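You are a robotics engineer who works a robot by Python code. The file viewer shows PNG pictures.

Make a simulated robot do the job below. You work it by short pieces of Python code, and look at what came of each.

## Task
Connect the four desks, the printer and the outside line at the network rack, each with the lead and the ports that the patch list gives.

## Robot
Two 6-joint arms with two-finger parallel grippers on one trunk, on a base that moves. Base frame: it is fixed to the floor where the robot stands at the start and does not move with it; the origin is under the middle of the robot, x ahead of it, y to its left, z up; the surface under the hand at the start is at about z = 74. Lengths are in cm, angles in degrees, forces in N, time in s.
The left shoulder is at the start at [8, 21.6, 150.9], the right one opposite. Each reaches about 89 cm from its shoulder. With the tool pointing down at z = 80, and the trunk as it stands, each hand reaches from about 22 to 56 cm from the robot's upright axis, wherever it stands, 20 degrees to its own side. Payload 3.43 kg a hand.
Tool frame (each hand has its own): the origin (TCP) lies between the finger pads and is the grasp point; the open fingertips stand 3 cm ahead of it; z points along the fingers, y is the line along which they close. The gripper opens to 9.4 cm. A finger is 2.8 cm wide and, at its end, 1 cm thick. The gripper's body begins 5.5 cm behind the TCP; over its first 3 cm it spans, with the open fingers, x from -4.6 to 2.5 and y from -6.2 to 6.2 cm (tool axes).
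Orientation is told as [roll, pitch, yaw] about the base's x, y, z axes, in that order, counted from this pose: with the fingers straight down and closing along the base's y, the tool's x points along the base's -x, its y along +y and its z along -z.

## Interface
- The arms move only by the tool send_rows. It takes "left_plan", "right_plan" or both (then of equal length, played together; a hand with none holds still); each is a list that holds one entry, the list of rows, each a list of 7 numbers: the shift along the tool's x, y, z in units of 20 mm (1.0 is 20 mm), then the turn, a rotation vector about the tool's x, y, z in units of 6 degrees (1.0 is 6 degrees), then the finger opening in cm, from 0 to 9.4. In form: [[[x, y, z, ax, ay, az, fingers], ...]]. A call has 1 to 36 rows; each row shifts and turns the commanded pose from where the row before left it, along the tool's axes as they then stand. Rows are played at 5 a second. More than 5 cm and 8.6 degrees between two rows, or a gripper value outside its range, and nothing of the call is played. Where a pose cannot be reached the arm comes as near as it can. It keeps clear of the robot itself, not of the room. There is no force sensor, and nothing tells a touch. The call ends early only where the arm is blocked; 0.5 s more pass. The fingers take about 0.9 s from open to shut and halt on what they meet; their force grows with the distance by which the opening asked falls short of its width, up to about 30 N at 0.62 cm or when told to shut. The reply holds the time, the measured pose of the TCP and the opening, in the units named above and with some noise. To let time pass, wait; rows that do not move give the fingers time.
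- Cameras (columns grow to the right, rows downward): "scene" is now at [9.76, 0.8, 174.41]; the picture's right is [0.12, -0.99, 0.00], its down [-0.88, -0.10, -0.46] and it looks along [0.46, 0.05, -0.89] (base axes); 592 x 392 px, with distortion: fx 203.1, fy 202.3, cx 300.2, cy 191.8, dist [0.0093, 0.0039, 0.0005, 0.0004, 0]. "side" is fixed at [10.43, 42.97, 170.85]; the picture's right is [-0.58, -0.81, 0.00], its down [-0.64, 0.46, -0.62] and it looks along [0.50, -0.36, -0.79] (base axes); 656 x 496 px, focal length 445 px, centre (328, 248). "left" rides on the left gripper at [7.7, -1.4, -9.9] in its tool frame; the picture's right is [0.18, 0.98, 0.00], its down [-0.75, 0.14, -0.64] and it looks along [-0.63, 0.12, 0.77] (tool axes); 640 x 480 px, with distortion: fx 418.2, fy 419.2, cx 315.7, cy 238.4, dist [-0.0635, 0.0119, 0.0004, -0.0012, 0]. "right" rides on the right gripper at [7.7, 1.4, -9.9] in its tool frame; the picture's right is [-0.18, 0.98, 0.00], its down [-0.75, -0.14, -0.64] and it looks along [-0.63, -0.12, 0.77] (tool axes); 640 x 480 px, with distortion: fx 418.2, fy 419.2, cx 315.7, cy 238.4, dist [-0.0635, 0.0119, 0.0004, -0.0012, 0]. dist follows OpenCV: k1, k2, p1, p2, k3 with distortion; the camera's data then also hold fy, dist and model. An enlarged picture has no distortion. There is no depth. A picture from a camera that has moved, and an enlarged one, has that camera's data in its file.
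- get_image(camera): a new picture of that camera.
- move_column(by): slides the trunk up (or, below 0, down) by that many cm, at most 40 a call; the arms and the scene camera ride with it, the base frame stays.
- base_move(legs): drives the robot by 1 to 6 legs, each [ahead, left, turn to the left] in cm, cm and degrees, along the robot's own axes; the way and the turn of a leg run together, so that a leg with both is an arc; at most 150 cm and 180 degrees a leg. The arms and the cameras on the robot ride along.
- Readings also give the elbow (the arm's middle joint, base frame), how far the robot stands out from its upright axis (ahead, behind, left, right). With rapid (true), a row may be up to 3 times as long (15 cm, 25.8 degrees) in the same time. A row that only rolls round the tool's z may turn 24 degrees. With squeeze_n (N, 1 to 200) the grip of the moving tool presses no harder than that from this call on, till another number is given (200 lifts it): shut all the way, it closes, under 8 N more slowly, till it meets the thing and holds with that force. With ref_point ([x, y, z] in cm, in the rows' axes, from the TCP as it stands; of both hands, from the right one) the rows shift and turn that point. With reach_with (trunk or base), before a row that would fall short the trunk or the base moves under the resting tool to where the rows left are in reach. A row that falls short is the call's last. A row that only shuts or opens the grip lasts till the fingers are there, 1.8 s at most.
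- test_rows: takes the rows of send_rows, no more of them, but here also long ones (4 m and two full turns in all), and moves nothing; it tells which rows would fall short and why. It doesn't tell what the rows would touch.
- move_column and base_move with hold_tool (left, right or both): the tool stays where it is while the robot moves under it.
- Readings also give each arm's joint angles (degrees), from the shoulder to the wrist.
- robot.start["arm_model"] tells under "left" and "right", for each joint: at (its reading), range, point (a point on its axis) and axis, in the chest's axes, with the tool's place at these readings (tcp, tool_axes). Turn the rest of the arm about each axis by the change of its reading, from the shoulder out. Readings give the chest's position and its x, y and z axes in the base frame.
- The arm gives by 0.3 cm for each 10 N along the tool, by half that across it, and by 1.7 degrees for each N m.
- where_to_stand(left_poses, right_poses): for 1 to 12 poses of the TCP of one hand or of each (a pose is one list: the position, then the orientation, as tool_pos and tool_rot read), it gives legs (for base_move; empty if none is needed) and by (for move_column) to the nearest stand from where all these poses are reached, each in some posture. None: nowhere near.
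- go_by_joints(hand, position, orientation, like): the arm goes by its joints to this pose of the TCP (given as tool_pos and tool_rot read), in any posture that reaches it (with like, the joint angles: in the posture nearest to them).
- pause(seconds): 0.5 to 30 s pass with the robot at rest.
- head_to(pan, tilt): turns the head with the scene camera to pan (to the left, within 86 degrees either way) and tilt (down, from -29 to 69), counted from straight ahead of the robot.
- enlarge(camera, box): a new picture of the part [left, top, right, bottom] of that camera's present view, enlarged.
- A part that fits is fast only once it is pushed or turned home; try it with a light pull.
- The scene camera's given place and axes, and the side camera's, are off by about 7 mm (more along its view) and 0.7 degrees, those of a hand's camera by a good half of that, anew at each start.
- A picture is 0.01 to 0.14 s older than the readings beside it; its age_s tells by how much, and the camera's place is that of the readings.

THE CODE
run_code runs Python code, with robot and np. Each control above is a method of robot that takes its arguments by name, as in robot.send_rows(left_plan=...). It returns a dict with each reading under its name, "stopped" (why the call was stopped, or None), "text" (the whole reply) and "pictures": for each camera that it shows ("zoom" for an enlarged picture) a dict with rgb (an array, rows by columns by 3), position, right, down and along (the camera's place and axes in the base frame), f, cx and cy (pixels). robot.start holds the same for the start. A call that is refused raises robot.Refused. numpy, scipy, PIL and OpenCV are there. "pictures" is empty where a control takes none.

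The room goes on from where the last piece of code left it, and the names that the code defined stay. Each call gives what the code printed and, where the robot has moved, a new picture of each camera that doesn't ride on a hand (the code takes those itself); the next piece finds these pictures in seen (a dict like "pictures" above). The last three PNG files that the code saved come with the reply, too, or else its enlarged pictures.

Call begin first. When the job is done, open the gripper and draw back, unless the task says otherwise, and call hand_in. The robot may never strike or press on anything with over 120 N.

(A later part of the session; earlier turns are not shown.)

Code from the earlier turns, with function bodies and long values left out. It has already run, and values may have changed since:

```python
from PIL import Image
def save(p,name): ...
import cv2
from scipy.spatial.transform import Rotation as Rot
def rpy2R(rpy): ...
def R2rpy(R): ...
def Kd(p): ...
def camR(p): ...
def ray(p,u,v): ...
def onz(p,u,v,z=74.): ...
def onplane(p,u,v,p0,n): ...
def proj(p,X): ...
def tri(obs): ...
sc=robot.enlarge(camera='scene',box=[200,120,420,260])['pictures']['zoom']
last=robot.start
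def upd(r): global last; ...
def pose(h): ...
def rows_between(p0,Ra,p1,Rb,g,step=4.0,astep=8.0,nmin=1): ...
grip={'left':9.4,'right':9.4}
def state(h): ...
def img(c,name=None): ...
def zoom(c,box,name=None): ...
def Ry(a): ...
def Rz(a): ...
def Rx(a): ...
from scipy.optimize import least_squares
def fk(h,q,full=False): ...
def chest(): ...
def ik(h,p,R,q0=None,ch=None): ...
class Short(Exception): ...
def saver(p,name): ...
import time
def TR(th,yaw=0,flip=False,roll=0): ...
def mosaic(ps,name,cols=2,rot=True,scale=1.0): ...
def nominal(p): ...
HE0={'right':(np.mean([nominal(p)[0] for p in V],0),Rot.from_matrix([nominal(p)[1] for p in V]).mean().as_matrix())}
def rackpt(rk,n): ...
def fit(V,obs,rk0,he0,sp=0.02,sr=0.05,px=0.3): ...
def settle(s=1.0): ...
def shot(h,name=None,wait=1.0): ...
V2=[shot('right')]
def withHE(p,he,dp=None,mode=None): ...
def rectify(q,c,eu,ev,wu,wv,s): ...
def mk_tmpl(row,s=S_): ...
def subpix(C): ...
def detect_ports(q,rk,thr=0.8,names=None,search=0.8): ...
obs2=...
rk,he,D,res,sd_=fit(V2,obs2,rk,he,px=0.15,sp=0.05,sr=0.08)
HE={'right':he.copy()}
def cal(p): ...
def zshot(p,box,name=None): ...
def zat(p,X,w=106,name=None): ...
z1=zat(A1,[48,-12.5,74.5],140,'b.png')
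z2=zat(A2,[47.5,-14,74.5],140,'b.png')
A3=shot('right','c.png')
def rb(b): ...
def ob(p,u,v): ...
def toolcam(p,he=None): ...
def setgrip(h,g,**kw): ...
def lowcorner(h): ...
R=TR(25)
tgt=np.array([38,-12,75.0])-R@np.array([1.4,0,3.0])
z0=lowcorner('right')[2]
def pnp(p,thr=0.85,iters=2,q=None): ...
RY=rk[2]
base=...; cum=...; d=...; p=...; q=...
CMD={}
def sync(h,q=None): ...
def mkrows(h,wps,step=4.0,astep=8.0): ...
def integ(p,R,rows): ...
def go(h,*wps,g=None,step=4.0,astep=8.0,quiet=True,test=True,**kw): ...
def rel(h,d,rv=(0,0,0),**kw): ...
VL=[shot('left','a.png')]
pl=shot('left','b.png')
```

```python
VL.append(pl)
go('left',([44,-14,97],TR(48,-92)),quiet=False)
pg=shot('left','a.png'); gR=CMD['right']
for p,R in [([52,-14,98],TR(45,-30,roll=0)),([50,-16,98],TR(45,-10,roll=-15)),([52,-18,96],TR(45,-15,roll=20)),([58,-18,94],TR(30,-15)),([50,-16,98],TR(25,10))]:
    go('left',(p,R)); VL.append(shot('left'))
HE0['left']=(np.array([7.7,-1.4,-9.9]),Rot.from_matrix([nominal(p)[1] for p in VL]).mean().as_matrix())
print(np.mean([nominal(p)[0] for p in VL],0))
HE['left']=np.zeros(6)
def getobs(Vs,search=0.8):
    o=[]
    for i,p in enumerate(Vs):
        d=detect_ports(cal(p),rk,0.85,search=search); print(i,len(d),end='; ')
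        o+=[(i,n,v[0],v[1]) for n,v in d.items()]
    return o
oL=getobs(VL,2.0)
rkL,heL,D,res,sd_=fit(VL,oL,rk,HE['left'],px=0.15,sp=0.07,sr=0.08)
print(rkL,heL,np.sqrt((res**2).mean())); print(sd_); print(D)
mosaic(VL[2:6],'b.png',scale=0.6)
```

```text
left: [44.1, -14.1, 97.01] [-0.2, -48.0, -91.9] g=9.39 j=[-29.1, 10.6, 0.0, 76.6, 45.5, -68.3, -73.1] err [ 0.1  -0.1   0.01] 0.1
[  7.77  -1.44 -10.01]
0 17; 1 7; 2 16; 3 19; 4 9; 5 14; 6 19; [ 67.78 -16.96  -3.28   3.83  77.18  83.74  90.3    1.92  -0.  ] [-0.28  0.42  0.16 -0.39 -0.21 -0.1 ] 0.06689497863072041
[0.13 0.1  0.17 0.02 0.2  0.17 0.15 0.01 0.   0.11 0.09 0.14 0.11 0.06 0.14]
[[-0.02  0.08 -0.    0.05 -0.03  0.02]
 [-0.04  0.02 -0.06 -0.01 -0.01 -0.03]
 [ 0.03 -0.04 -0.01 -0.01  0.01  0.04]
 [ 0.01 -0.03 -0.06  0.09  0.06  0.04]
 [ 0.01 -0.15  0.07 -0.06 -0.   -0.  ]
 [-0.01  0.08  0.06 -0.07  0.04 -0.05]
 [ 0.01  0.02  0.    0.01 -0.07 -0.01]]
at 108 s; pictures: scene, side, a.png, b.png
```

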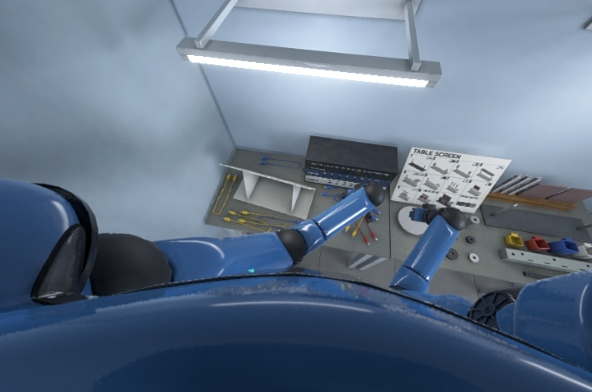

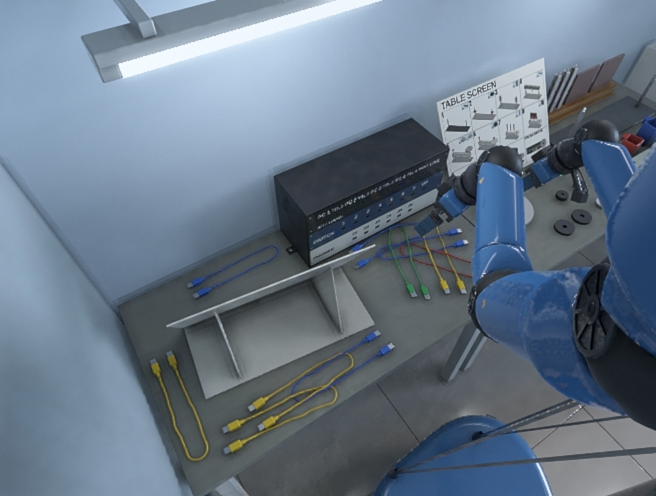

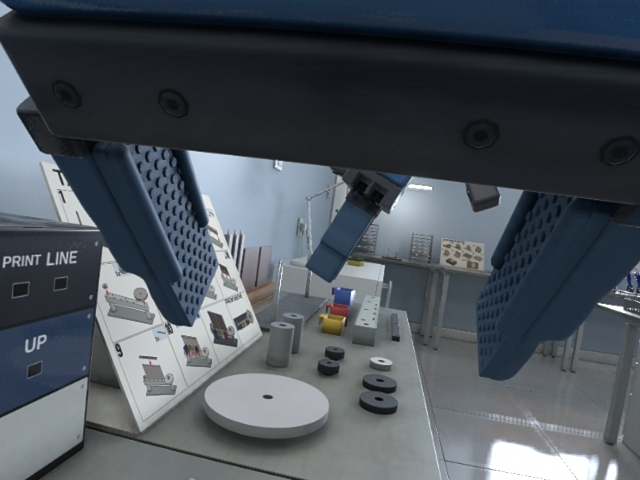

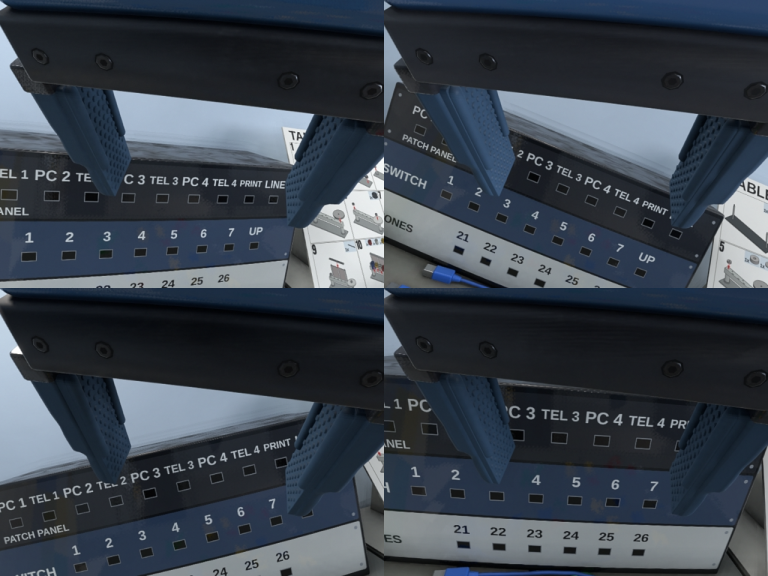

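```python
def jointfit(sets,rk0):
    allV=[(p,[o for o in ob if o[0]==i]) for Vs,ob in sets for i,p in enumerate(Vs)]
    def unpack(x): return np.array([x[0],x[1],x[2],3.8,x[3],x[3]+6.5,x[3]+13,1.9,0]),{'right':x[4:10],'left':x[10:16]},x[16:].reshape(-1,6)
    def f(x):
        r_,H,D=unpack(x); res=[]
        for (p,o),d in zip(allV,D):
            uv=proj(withHE(p,H[p['hand']],d),[rackpt(r_,a[1]) for a in o]).reshape(-1,2)
            res.append(((uv-np.array([a[2:] for a in o]))/0.1).ravel())
        res+=[x[4:7]/.4,x[7:10]/.5,x[10:13]/.4,x[13:16]/.5,(D[:,:3]/0.07).ravel(),(D[:,3:]/0.1).ravel()]
        return np.concatenate(res)
    s=least_squares(f,np.r_[rk0[:3],rk0[4],HE['right'],HE['left'],np.zeros(6*len(allV))],loss='soft_l1',f_scale=2)
    return unpack(s.x),np.sqrt(np.diag(np.linalg.inv(s.jac.T@s.jac)))[:16],s
HE['left']=heL; oL=getobs(VL)
(rk,H,D),sd_,s=jointfit([(V2,obs2),(VL,oL)],rk); HE.update(H); print(); print(rk,HE,sd_)
RY=rk[2]; ex=Rz(RY)@np.array([1.,0,0]); ey=Rz(RY)@np.array([0,1.,0])
go('left',([46,-12,100],TR(40,-50)),([42,-14,108],TR(62,-95)),quiet=False)
pg=shot('left','a.png'); tp,tR=CMD['right']
def gridimg(I,s,wu,wv,stepc=2,lab=lambda a:a,labv=lambda a:a):
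    I=np.ascontiguousarray(I).copy(); H,W=I.shape[:2]
    for k in np.arange(-(wu/2//stepc)*stepc,wu/2,stepc):
        x=int(round(W//2+k*s)); cv2.line(I,(x,0),(x,8),(255,255,0),1); cv2.putText(I,f'{lab(k):g}',(x-8,20),0,0.35,(255,255,0),1)
        for m in np.arange(-(wv/2//stepc)*stepc,wv/2,stepc): cv2.circle(I,(x,int(round(H//2+m*s))),1,(255,0,0),-1)
    for m in np.arange(-(wv/2//stepc)*stepc,wv/2,stepc):
        y=int(round(H//2+m*s)); cv2.line(I,(0,y),(8,y),(255,255,0),1); cv2.putText(I,f'{labv(m):g}',(10,y+4),0,0.35,(255,255,0),1)
    return I
I=rectify(cal(pg),tp+tR@np.array([2,0,-8]),tR[:,0],tR[:,2],24,28,22)
Image.fromarray(gridimg(I,22,24,28,2,lambda a:a+2,lambda a:a-8)).save('b.png')
print(tR.T@(cal(pg)['position']-tp))
```

```text
0 23; 1 12; 2 16; 3 18; 4 9; 5 17; 6 13; 
[ 67.68 -16.97  -3.27   3.8   77.49  83.99  90.49   1.9    0.  ] {'right': array([ 0.26,  0.51,  0.15,  0.14, -0.2 , -0.42]), 'left': array([-0.44,  0.42,  0.18, -0.42, -0.25, -0.1 ])} [0.06 0.07 0.12 0.09 0.08 0.07 0.09 0.09 0.04 0.1  0.08 0.07 0.09 0.08 0.05 0.1 ]
left: [42.06, -14.1, 108.02] [-0.3, -61.9, -94.8] g=9.39 j=[-26.3, 6.6, 0.0, 94.6, 57.3, -77.2, -69.6] err [ 0.06 -0.1   0.02] 0.2
[  1.29  39.63 -11.87]
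at 112 s; pictures: scene, side, a.png, b.png
```

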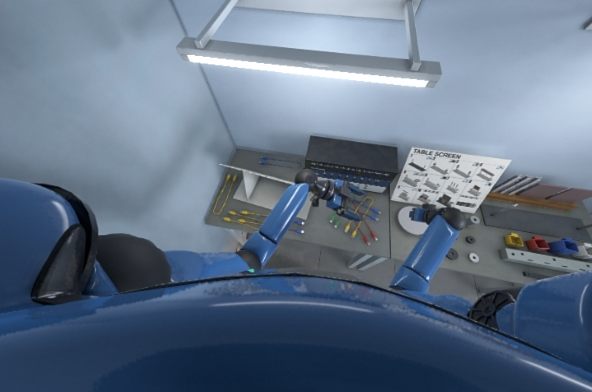

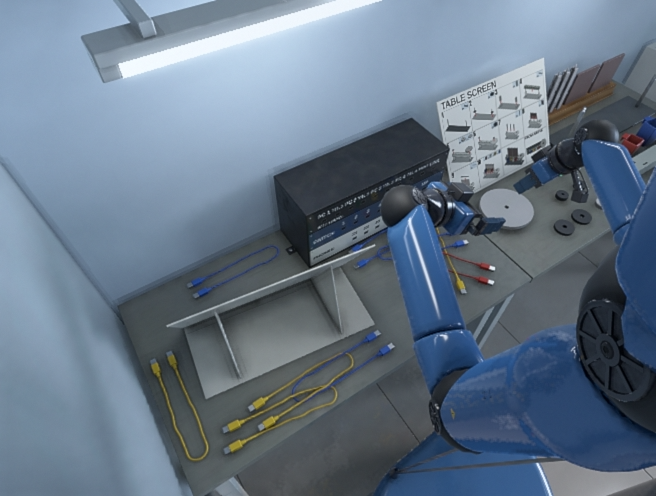

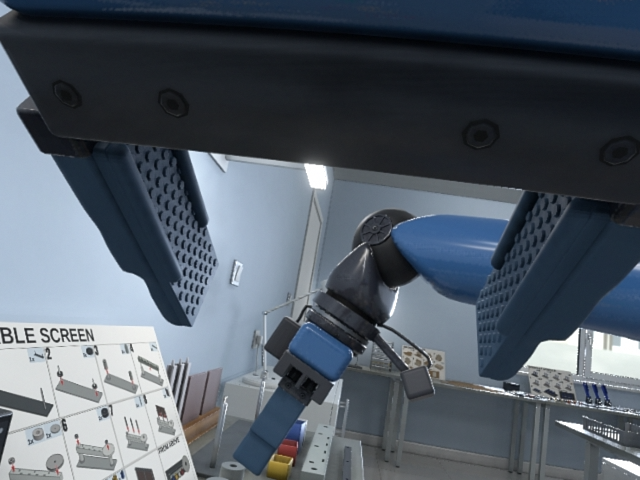

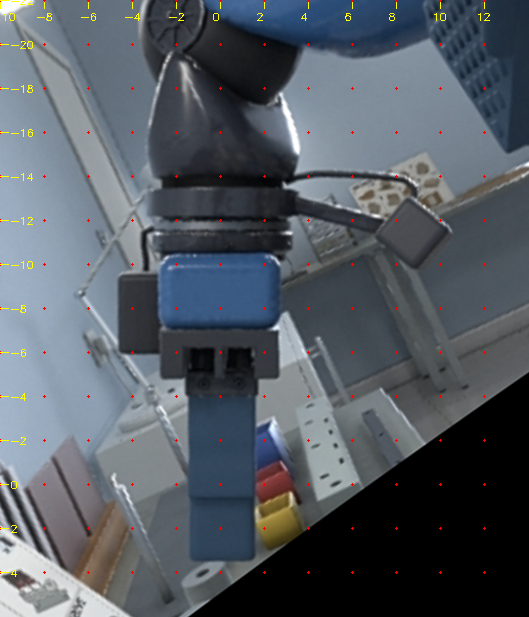

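```python
go('left',([44,-8,108],TR(40,-40)),([40,8,108],TR(15,0)),([36,12,100],TR(0,0)),quiet=False)
B1=shot('left','a.png')
go('left',([38,32,102],TR(0,0)),quiet=False)
B2=shot('left','b.png')
go('left',([44,28,110],TR(20,0)))
go('right',([44,-30,98],TR(25,RY)),([44,-18,98],TR(30,45)),quiet=False)
B3=shot('right','c.png')
```

```text
left: [35.98, 11.93, 100.07] [0.2, 0.1, 0.2] g=9.39 j=[-19.0, -8.6, 0.0, 116.2, -0.1, -107.6, 19.1] err [-0.02 -0.07  0.07] 0.3
left: [37.97, 31.93, 101.85] [0.0, 0.2, 0.2] g=9.39 j=[19.2, -4.6, 0.0, 115.9, 0.0, -111.3, -19.0] err [-0.03 -0.07 -0.15] 0.3
right: [43.88, -17.82, 97.82] [-0.2, -29.9, 45.4] g=1.52 j=[7.2, -10.6, 0.0, 109.3, 23.6, -80.1, -52.8] err [-0.12  0.18 -0.18] 0.4
at 124 s; pictures: scene, side, a.png, b.png, c.png
```

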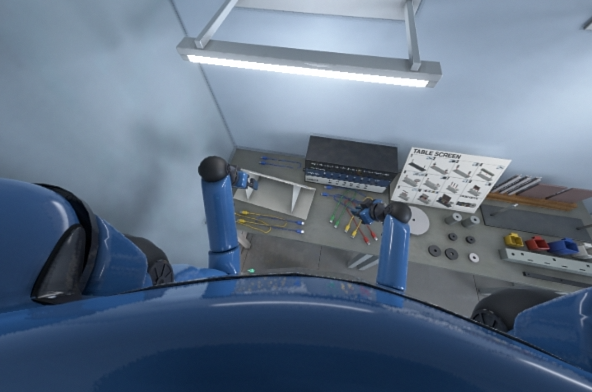

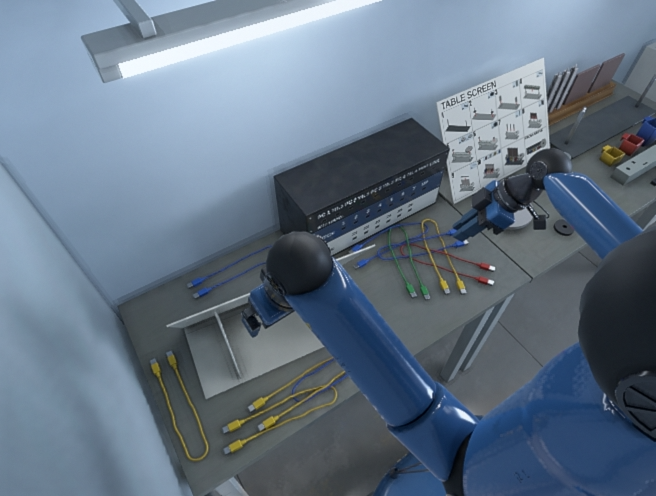

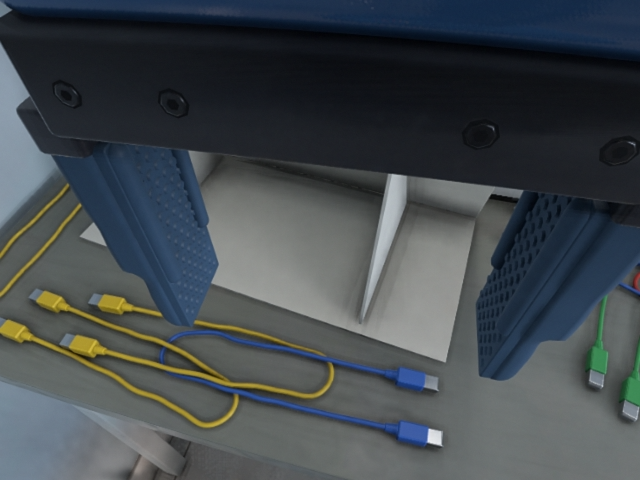

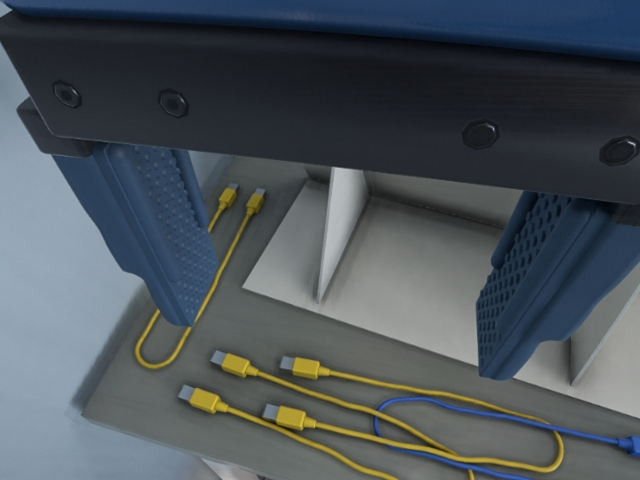

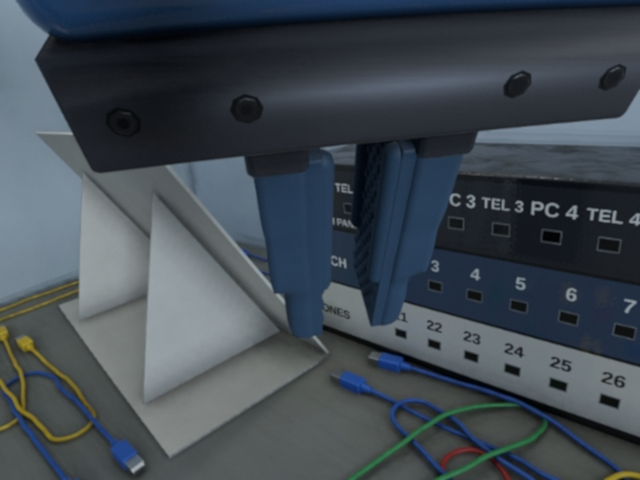

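```python
ZT=74.05
def rz(p,u,v,z=ZT): return onz(cal(p),639-u,479-v,z)
print('base plate near right',rz(B1,447,361),rz(B3,169,457))
print('base plate near left',rz(B2,243,288))
print('board bottom right',rz(B3,329,352),rz(A3,80,257))
print('board bottom left',rz(B2,305,180))
print('table corner',rz(B2,82,415),'wall',rz(B2,230,157),'front',rz(B1,350,480))
go('right',([40,-36,96],TR(15,RY)))
go('left',([44,40,112],TR(25,20)))
settle()
zs=zoom('side',[290,170,460,298]); zc=zoom('scene',[290,150,410,230])
def fixcam(zp,extra=[]):
    q=dict(zp); c0=np.array(zp['position']); Rc0=camR(zp)
    def mk(x,zp=zp):
        q=dict(zp); dR=Rot.from_rotvec(x[3:],degrees=True).as_matrix()
        q['position']=np.array(zp['position'])+x[:3]; q['right'],q['down'],q['along']=(dR@camR(zp)).T; return q
    return mk
save(zs,'a.png'); save(zc,'b.png')
zw=zoom('side',[130,200,440,480],'c.png')
```

```text
base plate near right [46.48  3.13 74.05] [46.07  3.32 74.05]
base plate near left [53.72 44.4  74.05]
board bottom right [65.36  0.13 74.05] [65.26  0.02 74.05]
board bottom left [71.88 41.55 74.05]
table corner [37.86 54.55 74.05] wall [74.79 53.2  74.05] front [35.28 10.33 74.05]
at 128 s; pictures: scene, side, a.png, b.png, c.png
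```

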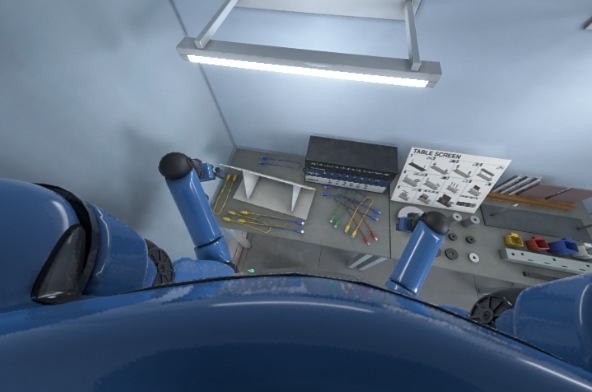

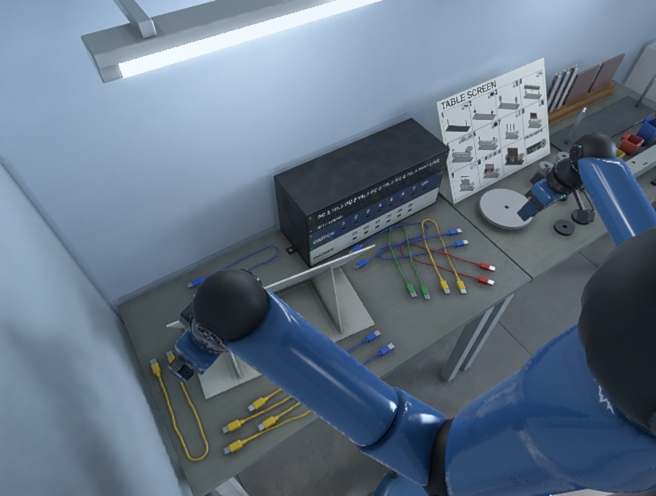

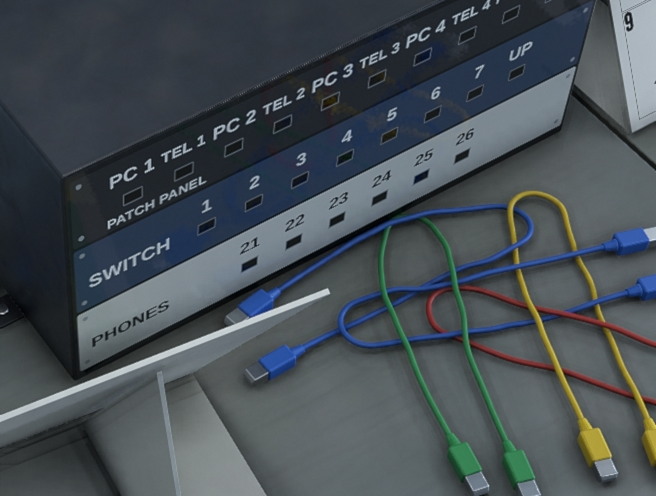

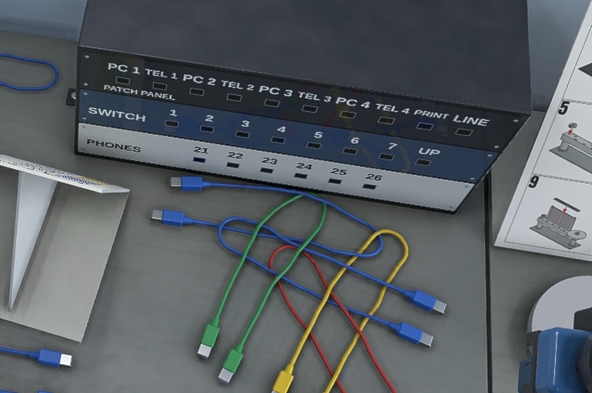

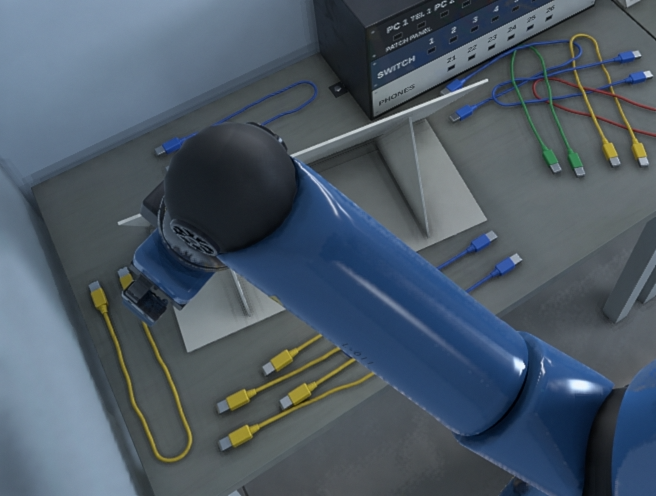

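```python
FIX={}
def fx(zp,name,x=None):
    x=FIX[name] if x is None else x
    q=dict(zp); dR=Rot.from_rotvec(x[3:],degrees=True).as_matrix()
    q['position']=np.array(zp['position'])+x[:3]; q['right'],q['down'],q['along']=(dR@camR(zp)).T; return q
def fitfix(name,pts):
    s=least_squares(lambda x:np.r_[np.concatenate([(proj(fx(zp,name,x),X)-np.array(uv))/1.0 for zp,X,uv in pts]),x[:3]/.8,x[3:]/.7],np.zeros(6))
    FIX[name]=s.x; print(name,s.x,np.sqrt((s.fun[:-6]**2).mean()))
rp=lambda n:rackpt(rk,n)
fitfix('side',[(zs,rp(n),uv) for n,uv in dict(PC1=(133,195),PC4=(422,56),S1=(207,226),UP=(517,73),P21=(250,265),P26=(462,155)).items()]+[(zw,[46.3,3.2,74.1],(487,221)),(zw,[53.7,44.4,74.1],(187,352))])
fitfix('scene',[(zc,rp(n),uv) for n,uv in dict(PC1=(122,80),LINE=(464,132),S1=(172,124),UP=(424,162),P21=(199,160),P26=(370,186)).items()]+[(zc,[46.3,3.2,74.1],(80,341))])
print('board top right',tri([(fx(zs,'side'),329,291),(fx(zc,'scene'),129,191)]))
print('board top left',tri([(fx(zw,'side'),118,223),(cal(B3),639-37,479-132),(fx(sc,'scene'),52,127)]))
print('rack top left',onplane(fx(zs,'side'),64,176,rp('S1'),ex),'top right',onplane(fx(zc,'scene'),531,114,rp('S1'),ex))
def topmap(q,xr,yr,z=74.6,s=14,name=None,stepc=5):
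    c=[(xr[0]+xr[1])/2,(yr[0]+yr[1])/2,z]; wu=yr[1]-yr[0]; wv=xr[1]-xr[0]
    I=rectify(q,c,[0,-1,0],[-1,0,0],wu,wv,s)
    I=gridimg(I,s,wu,wv,stepc,lambda a:c[1]-a,lambda a:c[0]-a)
    if name: Image.fromarray(I).save(name)
    return I
def scenemap(xr=(30,70),yr=(-45,5),name='map.png',s=14,cam='scene',z=74.6):
    q0=fx(robot.get_image(camera=cam)['pictures'][cam],cam)
    uv=proj(q0,[[x,y,z] for x in xr for y in yr]); H,W=q0['rgb'].shape[:2]
    lo=np.maximum(uv.min(0)-2,0); hi=np.minimum(uv.max(0)+2,[W,H])
    zp=fx(zoom(cam,[*lo,*hi]),cam); topmap(zp,xr,yr,z,s,name); return zp
scenemap();
```

```text
side [ 0.37 -0.29 -0.72  0.04 -0.05 -0.03] 0.7424820437086199
scene [ 0.16 -0.01 -0.26  0.39 -0.21  0.74] 0.5851914112682122
board top right (array([52.83,  0.1 , 96.  ]), [0.14, 0.14])
board top left (array([ 57.78,  43.76, 100.22]), [0.05, 0.1, 0.12])
rack top left [69.04  6.71 95.05] top right [ 66.56 -36.68  95.05]
at 128 s; pictures: map.png
```

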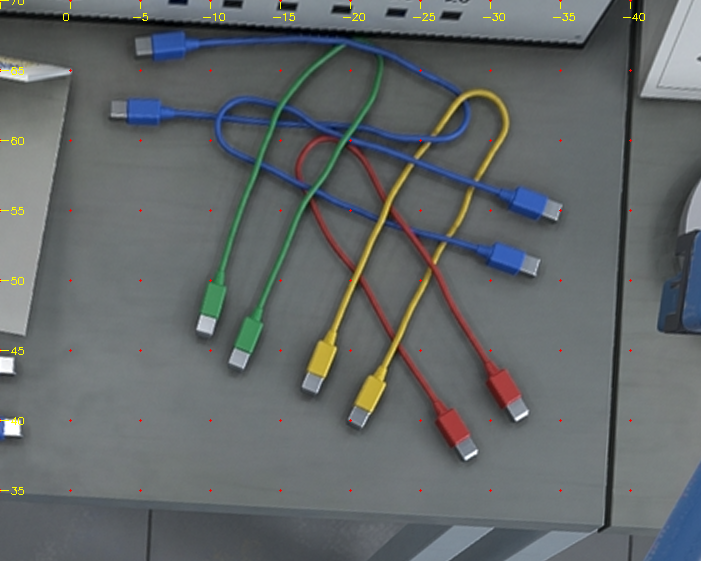

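```python
TH=25
def grasp_pose(P,hd,th=TH,back=0.1,clear=0.08,zt=ZT):
    # P: xy of centre of the body's front face; hd: heading of the nose
    R=TR(th,hd); f=Rz(hd)@np.array([1.,0,0])
    fc=R@np.array([-1.4,0,3.0]); lc=R@np.array([1.4,0,3.0])
    p=np.array([P[0],P[1],0.])-f*(back+fc@f); p[2]=zt+clear-min(lc[2],fc[2])
    return p,R
def turn_wps(h,p1,hd1,th1,hd0=None,th0=None,n=None):
    # waypoints that interpolate heading (unwrapped) and pitch
    p0,R0_=CMD[h]
    yv=R0_[:,1]; h0=np.degrees(np.arctan2(-yv[0],yv[1])) if hd0 is None else hd0
    f=Rz(h0)@np.array([1.,0,0]); t0=np.degrees(np.arctan2(R0_[:,2]@f,-R0_[2,2]))
    n=n or int(max(1,np.ceil(abs(hd1-h0)/24)))
    return [(p0+(np.array(p1,float)-p0)*k/n,TR(t0+(th1-t0)*k/n,h0+(hd1-h0)*k/n)) for k in range(1,n+1)]
go('left',([42,30,108],TR(20,0)))
setgrip('right',6.0)
p,R=grasp_pose([44.85,-12.15],157)
go('right',([45,-22,88],TR(10,0)))
go('right',*turn_wps('right',p+[0,0,7],157,TH),quiet=False)
G1=shot('right','a.png'); g1=zat(G1,[45.6,-12.5,74.6],120,'b.png')
go('right',(p+[0,0,2.5],R),quiet=False)
G2=shot('right'); g2=zat(G2,[45.6,-12.5,74.6],130,'c.png')
```

```text
right: [47.26, -13.13, 84.3] [-0.3, -24.9, 157.3] g=6.02 j=[-6.1, 29.3, 0.0, 32.7, 12.0, -84.2, -154.8] err [-0.02  0.05 -0.14] 0.3
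Traceback (most recent call last):
  File "code27", line 22, in <module>
    go('right',(p+[0,0,2.5],R),quiet=False)
    ~~^^^^^^^^^^^^^^^^^^^^^^^^^^^^^^^^^^^^^
  File "code21", line 24, in go
    if 'every row is in reach' not in t: raise Short(t)
                                         ^^^^^^^^^^^^^^
Short: right hand would fall short: row 1, 2 (row 1: the arm is stretched; short by 0.8 cm and 0.0 degrees; the last pose is in reach with the trunk moved by -10.0 cm; with reach_with the robot looks for a place from which the rows are in reach)
at 138 s; pictures: scene, side, a.png, b.png
```

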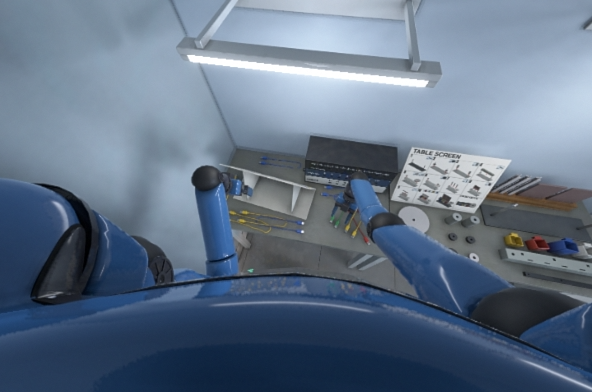

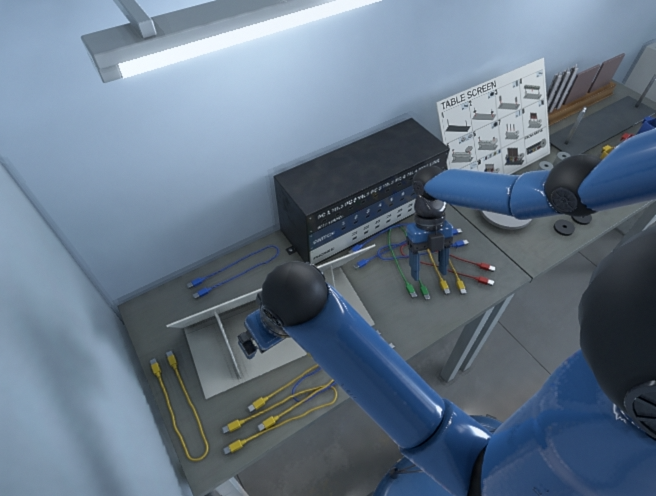

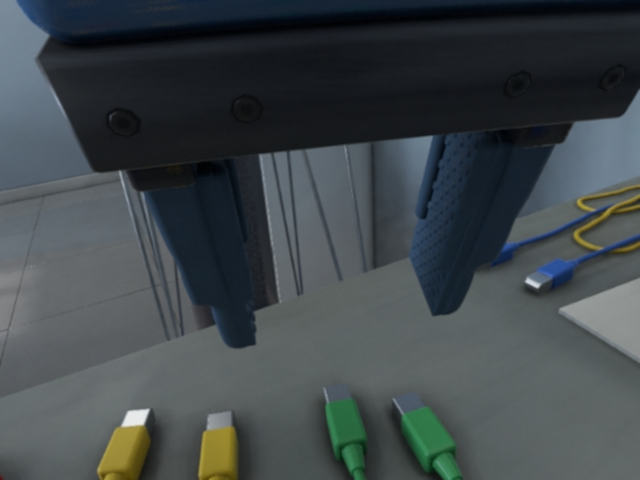

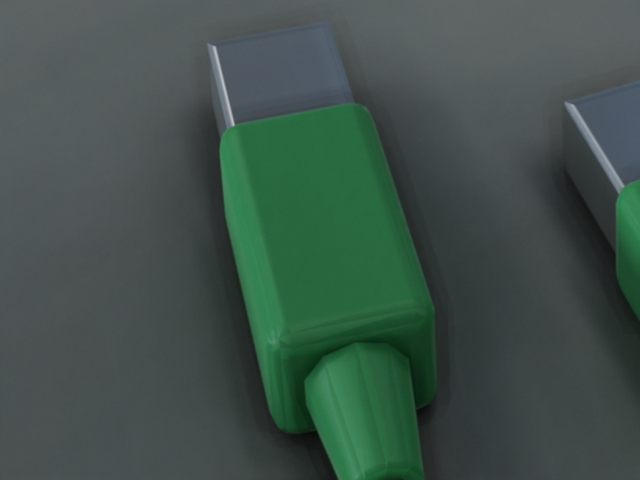

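```python
def column(by,hold=None):
    kw={'hold_tool':hold} if hold else {}
    r=upd(robot.move_column(by=by,**kw))
    if r['stopped']: print(r['text'])
    settle(0.7); sync('left'); sync('right'); print(last['chest position'],state('left'),state('right'),sep='\n')
column(-10,'right')
go('right',(p+[0,0,2.5],R),quiet=False)
G2=shot('right'); g2=zat(G2,[45.6,-12.5,74.6],140)
from scipy.spatial import ConvexHull
from scipy.ndimage import map_coordinates
DIM=dict(Lb=2.4,wb=1.45,hb=1.15,rb=0.15,Ln=1.25,wn=1.17,hn=0.8,rn=0.06)
_sp=np.array([[np.cos(a)*np.cos(b),np.sin(a)*np.cos(b),np.sin(b)] for a in np.linspace(0,np.pi/2,5) for b in np.linspace(0,np.pi/2,5)])
def rbox(x0,x1,w,h,r):
    P=[]
    for sx in(-1,1):
        for sy in(-1,1):
            for sz in(-1,1):
                c=np.array([x1-r if sx>0 else x0+r,sy*(w/2-r),sz*(h/2-r)]); P.append(c+r*_sp*[sx,sy,sz])
    return np.vstack(P)
def parts(D=None):
    D=D or DIM
    a=np.linspace(0,2*np.pi,16,endpoint=False)
    boot=np.vstack([np.c_[np.full(16,x),r*np.cos(a),r*np.sin(a)] for x,r in((-D['Lb'],.47),(-D['Lb']-1.0,.28))])
    return dict(body=rbox(-D['Lb'],0,D['wb'],D['hb'],D['rb']),nose=rbox(-0.1,D['Ln'],D['wn'],D['hn'],D['rn']),boot=boot)
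def hull2(q,P,pp,pR):
    uv=proj(q,pp+P@pR.T); h=ConvexHull(uv); return uv[h.vertices],P[h.vertices]
def draw(q,pp,pR,D=None,I=None):
    I=np.asarray(q['rgb']).copy() if I is None else I
    for n,P in parts(D).items():
        uv,_=hull2(q,P,pp,pR); cv2.polylines(I,[np.round(uv*16).astype(np.int32)],True,(255,0,255),1,cv2.LINE_AA,4)
    return I
def sv(I,name): Image.fromarray(np.ascontiguousarray(I[::-1,::-1])).save(name)
pp=np.array([44.85,-12.15,74.62]); pR=Rz(157)
sv(np.hstack([draw(cal(g1),pp,pR),draw(cal(g2),pp,pR)]),'a.png'); sv(np.hstack([draw(cal(z1),pp,pR),draw(cal(z2),pp,pR)]),'b.png')
```

```text
[-0.1, -0.03, 141.16]
left: [41.94, 29.97, 98.1] [0.0, -19.8, 0.4] g=9.39 j=[17.4, -7.5, 0.0, 127.5, 5.8, -100.8, -14.9]
right: [47.25, -13.17, 84.27] [-0.3, -24.7, 157.2] g=6.02 j=[-6.0, 20.0, 0.0, 67.0, 12.6, -108.5, -149.4]
right: [47.25, -13.12, 80.08] [-0.1, -25.3, 157.1] g=6.02 j=[-6.0, 22.6, 0.0, 54.9, 12.2, -99.7, -151.4] err [-0.03  0.06  0.14] 0.3
at 142 s; pictures: scene, side, a.png, b.png
```

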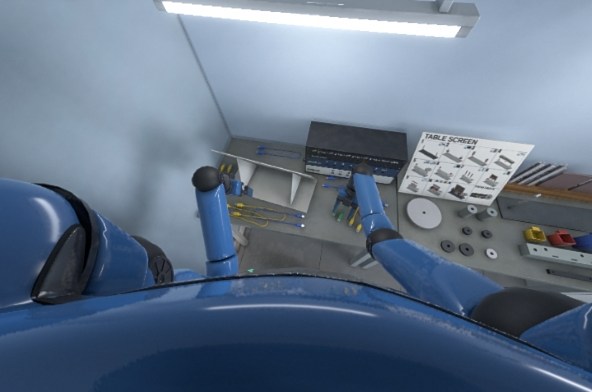

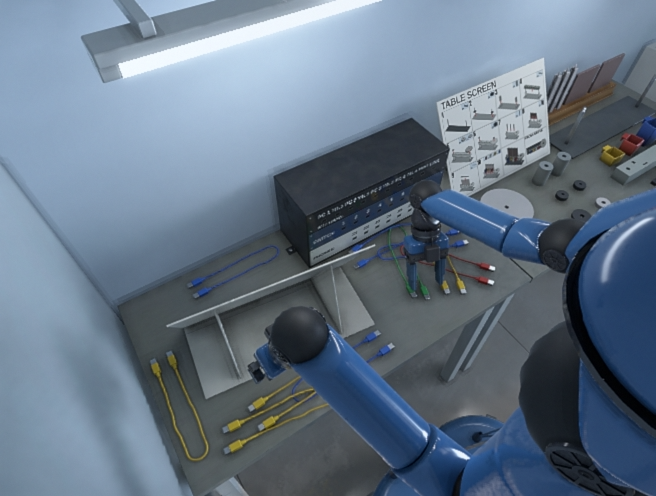

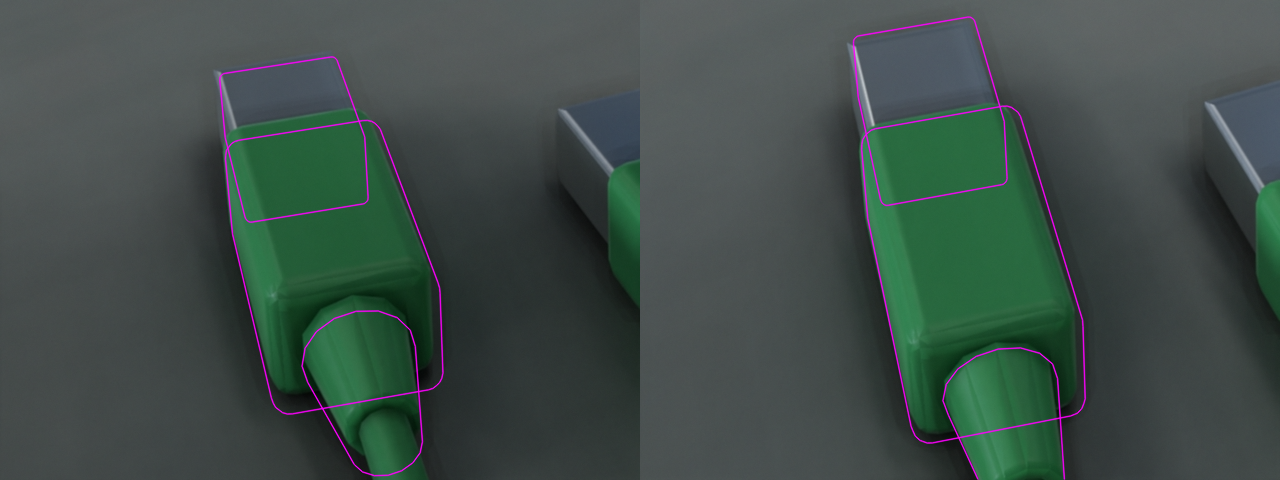

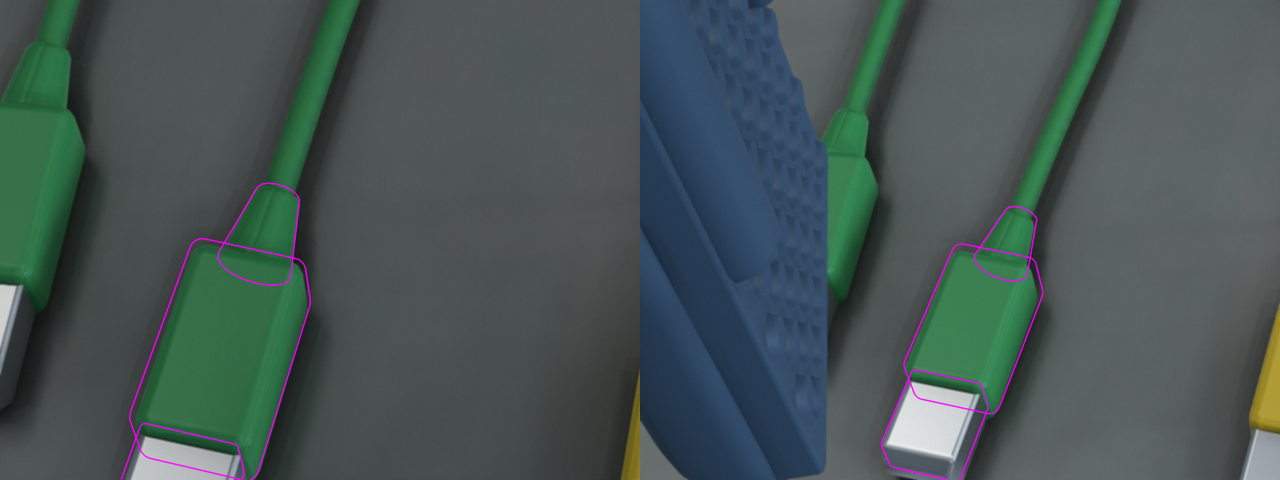

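```python
from matplotlib.path import Path as MPath
```

```text
Traceback (most recent call last):
  File "code29", line 2, in <module>
    from matplotlib.path import Path as MPath
ModuleNotFoundError: No module named 'matplotlib'
at 142 s; pictures: none, as the robot has not moved
```

```python
def inside(poly,pts,margin=0):
    c=poly.astype(np.float32).reshape(-1,1,2)
    return np.array([cv2.pointPolygonTest(c,(float(u),float(v)),True)>-margin for u,v in pts],bool)
def fingerboxes(tp,tR,g):
    B=[]
    for s in(-1,1):
        for (y0,y1,z0,z1,xw) in((g/2-0.02,g/2+1.15,0.3,3.1,1.45),(g/2-0.2,g/2+1.7,-5,0.65,1.5)):
            B.append(np.array([tp+tR@np.array([x,s*y,z]) for x in(-xw,xw) for y in(y0,y1) for z in(z0,z1)]))
    return B
def raybox(o,X,tp,tR,lo,hi):
    a=tR.T@(o-tp); b=(X-tp)@tR; d=b-a
    with np.errstate(all='ignore'):
        t0=(np.array(lo)-a)/d; t1=(np.array(hi)-a)/d
    tn=np.minimum(t0,t1).max(1); tf=np.maximum(t0,t1).min(1)
    return (tn<tf)&(tf>0)&(tn<0.995)
def occluded(o,X,grips):
    m=np.zeros(len(X),bool)
    for tp,tR,g in grips:
        for s in(-1,1):
            for (y0,y1,z0,z1,xw) in((g/2-0.03,g/2+1.2,0.3,3.15,1.5),(g/2-0.15,g/2+1.7,-5,0.65,1.55)):
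                ys=sorted([s*y0,s*y1]); m|=raybox(o,X,tp,tR,[-xw,ys[0],z0],[xw,ys[1],z1])
        m|=raybox(o,X,tp,tR,[-2.7,-6.3,-10],[2.7,6.3,-4.8])
    return m
def feat(I):
    I=cv2.GaussianBlur(np.asarray(I).astype(np.float32),(0,0),1.0)
    ch=(I-I.mean(2,keepdims=True))/(I.mean(2,keepdims=True)+25)*200
    return ch,I.mean(2)
def samples(q,pp,pR,D,grips,sp=7):
    PT=parts(D); H={}; out=[]
    for n,P in PT.items():
        uv=proj(q,pp+P@pR.T); h=ConvexHull(uv); H[n]=(uv[h.vertices],h.vertices)
    camx=(pR.T@(np.array(q['position'])-pp))[0]; Hh,W=q['rgb'].shape[:2]
    ppc=q['f']/np.linalg.norm(np.array(q['position'])-pp)
    for n in('body','nose'):
        uv,idx=H[n]; S=[]
        for k in range(len(idx)):
            a,b=uv[k],uv[(k+1)%len(idx)]; L=np.linalg.norm(b-a)
            if L<0.25*ppc: continue
            t=(b-a)/L; nrm=np.array([t[1],-t[0]]); m=max(2,int(L/sp))
            for s in (np.arange(m)+.5)/m: S.append((n,idx[k],idx[(k+1)%len(idx)],s,a+s*(b-a),nrm))
        pts=np.array([s[4] for s in S]); X=np.array([PT[n][s[1]]*(1-s[3])+PT[n][s[2]]*s[3] for s in S])
        ok=(pts[:,0]>6)&(pts[:,0]<W-6)&(pts[:,1]>6)&(pts[:,1]<Hh-6)
        if n=='body':
            ok&=~inside(H['boot'][0],pts,0.08*ppc)
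            if camx>0: ok&=~inside(H['nose'][0],pts,0.03*ppc)
        else:
            ok&=X[:,0]>0.03
            if camx<=0: ok&=~inside(H['body'][0],pts,0.03*ppc)
        ok&=~occluded(np.array(q['position']),pp+X@pR.T,grips)
        out+=[s for s,o in zip(S,ok) if o]
    return out,ppc
def search(F,S,rng,col):
    ch,lum=F; out=[]; ts=np.arange(-rng-1,rng+1.01,0.5)
    for s in S:
        tg=np.array([-s[5][1],s[5][0]])
        P=s[4]+ts[:,None]*s[5]; prof=0
        cs=0;ls=0
        for o in(-2,0,2):
            co=(P+o*tg)[:,::-1].T
            cs=cs+np.stack([map_coordinates(ch[...,k],co,order=1,mode='nearest') for k in range(3)],1)/3; ls=ls+map_coordinates(lum,co,order=1,mode='nearest')/3
        if s[0]=='body': g=np.maximum(-np.gradient(cs@col,ts),0)
        else: g=np.sqrt((np.gradient(cs,ts,axis=0)**2).sum(1)*0.5+np.gradient(ls,ts)**2)
        w=np.minimum(g,6+0.15*g)*np.exp(-.5*(ts/(rng*0.9))**2); i=int(np.argmax(w[2:-2]))+2
        while 0<i<len(g)-1 and max(g[i-1],g[i+1])>g[i]: i+=1 if g[i+1]>g[i-1] else -1
        if i in(0,len(g)-1) or g[i]<(3 if s[0]=='body' else 1.0): continue
        den=g[i-1]-2*g[i]+g[i+1]; d=ts[i]+(0.25*(g[i-1]-g[i+1])/den if den<0 else 0)
        out.append((s,s[4]+d*s[5]))
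    return out
COL=dict(green=[-.55,.78,-.22],yellow=[.5,.3,-.81],red=[.81,-.4,-.42],blue=[-.58,-.2,.79])
def fitplug(views,pp,pR,color,grips=[],sp=(.5,.5,.5),sr=(5,5,10),dims=(),rngs=(0.2,0.12,0.06,0.04),viewfree=0.0,prior=None):
    col=np.array(COL[color]); Fs=[feat(q['rgb']) for q in views]; nv=len(views)
    p0,R0_=(pp.copy(),pR.copy()); x=np.zeros(6+len(dims)+3*nv)
    def un(x):
        D=dict(DIM); D.update({k:DIM[k]+x[6+i] for i,k in enumerate(dims)})
        return p0+R0_@x[:3],R0_@Rot.from_rotvec(x[3:6],degrees=True).as_matrix(),D,x[6+len(dims):].reshape(-1,3)
    for rg in rngs:
        p,R,D,off=un(x); M=[]
        for q,F,o in zip(views,Fs,off):
            S,ppc=samples(q,p+o,R,D,q.get('grips',grips)); M.append((search(F,S,max(3,rg*ppc),col),ppc))
        def f(x):
            p,R,D,off=un(x); PT=parts(D); res=[]
            for q,(m,ppc),o in zip(views,M,off):
                if not m: continue
                X=np.array([PT[s[0]][s[1]]*(1-s[3])+PT[s[0]][s[2]]*s[3] for s,_ in m])
                uv=proj(q,p+o+X@R.T).reshape(-1,2)
                res.append(((uv-np.array([t for _,t in m]))*np.array([s[5] for s,_ in m])).sum(1)/max(1.0,rg*ppc/6))
            pr=np.r_[x[:3]/sp,x[3:6]/sr,x[6:6+len(dims)]/0.2,off.ravel()/max(viewfree,1e-4)]
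            r=np.concatenate(res); r=np.sign(r)*np.sqrt(np.log1p(r**2))*0.6
            return np.r_[r,pr]
        s=least_squares(f,x,x_scale=np.r_[[.1]*3,[2]*3,[.05]*len(dims),[max(viewfree,1e-4)]*(3*nv)],max_nfev=25); x=s.x
    p,R,D,off=un(x); n=sum(len(m) for m,_ in M); r=s.fun[:n]
    sdv=np.sqrt(np.diag(np.linalg.inv(s.jac.T@s.jac)))
    return dict(p=p,R=R,D=D,off=off,n=[len(m) for m,_ in M],inl=float((abs(r)<0.7).mean()),sd=sdv[:6+len(dims)],M=M)
def eul(R): return Rot.from_matrix(R).as_euler('xyz',degrees=True)
def showfit(views,ft,name,pts=True):
    ims=[]
    for q,o,(m,_) in zip(views,ft['off'],ft['M']):
        I=draw(q,ft['p']+o,ft['R'],ft['D'])
        if pts:
            for s,t in m: cv2.circle(I,(int(round(t[0])),int(round(t[1]))),1,(255,255,255),-1)
        ims.append(I[::-1,::-1] if 'hand' in q else I)
    H=max(i.shape[0] for i in ims); ims=[np.pad(i,((0,H-i.shape[0]),(0,0),(0,0))) for i in ims]
    if len(ims)==4: M=np.vstack([np.hstack(ims[:2]),np.hstack(ims[2:])])
    else: M=np.hstack(ims)
    Image.fromarray(np.ascontiguousarray(M)).save(name)
vs=[cal(v) for v in(g1,g2,z1,z2)]
t=time.time()
ft=fitplug(vs,pp,pR,'green',dims=('Lb','wb','hb','Ln','wn','hn','rb'),viewfree=0.08,rngs=(0.2,0.15,0.1,0.06,0.04))
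print(time.time()-t,ft['p'],eul(ft['R']),ft['D'],ft['off'],ft['n'],ft['inl'],ft['sd'])
showfit(vs,ft,'a.png')
```

```text
14.00774097442627 [ 44.55 -12.03  74.46] [ -0.22   2.83 157.28] {'Lb': np.float64(2.5581481052282293), 'wb': np.float64(1.4588021893157184), 'hb': np.float64(1.246722657162384), 'rb': np.float64(0.3186741492614324), 'Ln': np.float64(1.055469961395951), 'wn': np.float64(1.0590771729059358), 'hn': np.float64(1.0121915059483817), 'rn': 0.06} [[ 0.06 -0.03 -0.03]
 [-0.06  0.03  0.02]
 [-0.01  0.01  0.03]
 [-0.   -0.01 -0.02]] [115, 88, 49, 50] 0.9337748344370861 [0.07 0.04 0.08 0.5  1.22 0.25 0.05 0.02 0.1  0.03 0.01 0.06 0.09]
at 142 s; pictures: a.png
```

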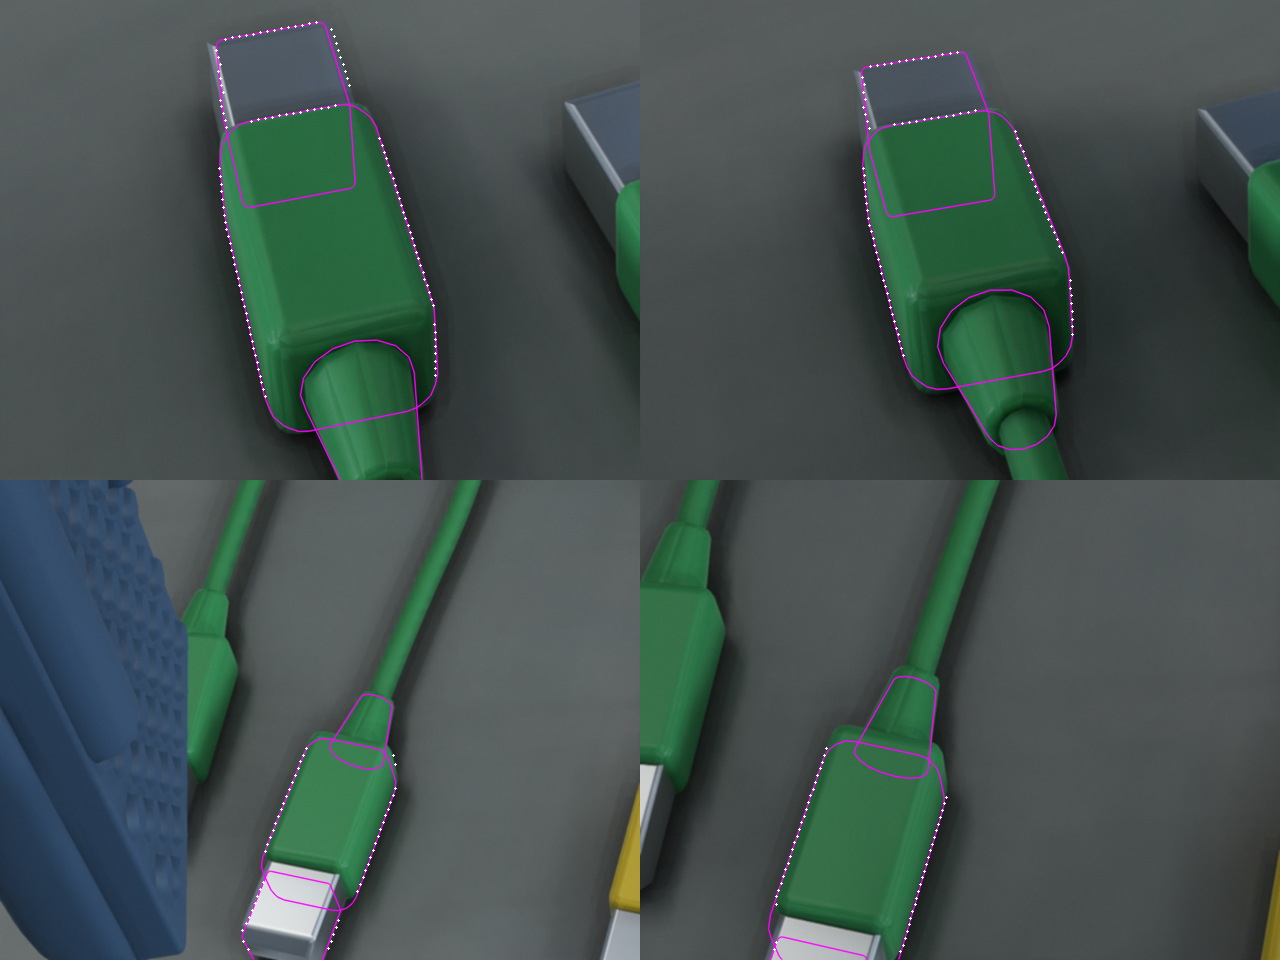

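```python
USE=('body','nose')
def samples(q,pp,pR,D,grips,sp=6):
    PT=parts(D); H={}; out=[]
    for n,P in PT.items():
        uv=proj(q,pp+P@pR.T); h=ConvexHull(uv); H[n]=(uv[h.vertices],h.vertices)
    camx=(pR.T@(np.array(q['position'])-pp))[0]; Hh,W=q['rgb'].shape[:2]
    ppc=q['f']/np.linalg.norm(np.array(q['position'])-pp)
    for n in USE:
        uv,idx=H[n]; S=[]; seg=np.roll(uv,-1,0)-uv; L=np.linalg.norm(seg,axis=1); cum=np.r_[0,np.cumsum(L)]
        for d in np.arange(0,cum[-1],min(sp,0.08*ppc)):
            k=min(np.searchsorted(cum,d,side='right')-1,len(L)-1)
            if L[k]<1e-6: continue
            s=(d-cum[k])/L[k]; t=seg[k]/L[k]
            if n=='nose' and L[k]<0.2*ppc: continue
            S.append((n,idx[k],idx[(k+1)%len(idx)],s,uv[k]+s*seg[k],np.array([t[1],-t[0]])))
        pts=np.array([s[4] for s in S]); X=np.array([PT[n][s[1]]*(1-s[3])+PT[n][s[2]]*s[3] for s in S])
        ok=(pts[:,0]>6)&(pts[:,0]<W-6)&(pts[:,1]>6)&(pts[:,1]<Hh-6)
        if n=='body':
            ok&=~inside(H['boot'][0],pts,0.06*ppc)
            if camx>0: ok&=~inside(H['nose'][0],pts,0.03*ppc)
        else:
            ok&=X[:,0]>0.03
            if camx<=0: ok&=~inside(H['body'][0],pts,0.03*ppc)
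        ok&=~occluded(np.array(q['position']),pp+X@pR.T,grips)
        out+=[s for s,o in zip(S,ok) if o]
    return out,ppc
def proj(p,X):
    X=np.atleast_2d(np.asarray(X,float)); M=np.array([p['right'],p['down'],p['along']],float)
    c=(X-np.asarray(p['position']))@M.T; x=c[:,0]/c[:,2]; y=c[:,1]/c[:,2]
    if 'dist' in p:
        k1,k2,p1,p2,k3=p['dist']; r2=x*x+y*y; k=1+k1*r2+k2*r2*r2+k3*r2**3
        x,y=x*k+2*p1*x*y+p2*(r2+2*x*x),y*k+p1*(r2+2*y*y)+2*p2*x*y
    return np.stack([x*p['f']+p['cx'],y*p.get('fy',p['f'])+p['cy']],1).squeeze()
_SG=np.array([[sx,sy,sz] for sx in(-1,1) for sy in(-1,1) for sz in(-1,1)])
def rbox(x0,x1,w,h,r):
    c=np.array([(x0+x1)/2,0,0])+_SG*(np.array([(x1-x0)/2,w/2,h/2])-r)
    return (c[:,None,:]+r*_sp[None]*_SG[:,None,:]).reshape(-1,3)
USE=('body',)
t=time.time()
ft=fitplug(vs,pp,pR,'green',dims=('Lb','wb','hb','rb'),viewfree=0.08,rngs=(0.25,0.2,0.15,0.1,0.06,0.04))
print(time.time()-t,ft['p'],eul(ft['R']),ft['D'],ft['off'],ft['n'],ft['inl'],ft['sd'])
showfit(vs,ft,'a.png')
```

```text
5.017204999923706 [ 44.74 -12.16  74.65] [  0.02   0.01 157.92] {'Lb': np.float64(2.39819393014411), 'wb': np.float64(1.4144609543904962), 'hb': np.float64(1.1976743842559545), 'rb': np.float64(0.21658962458753594), 'Ln': 1.25, 'wn': 1.17, 'hn': 0.8, 'rn': 0.06} [[ 0.06 -0.03  0.01]
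 [-0.06  0.04 -0.  ]
 [-0.03  0.02 -0.  ]
 [ 0.03 -0.03 -0.  ]] [134, 119, 67, 73] 0.9923664122137404 [0.05 0.04 0.07 0.38 0.62 0.13 0.02 0.01 0.02 0.01]
at 142 s; pictures: a.png
```

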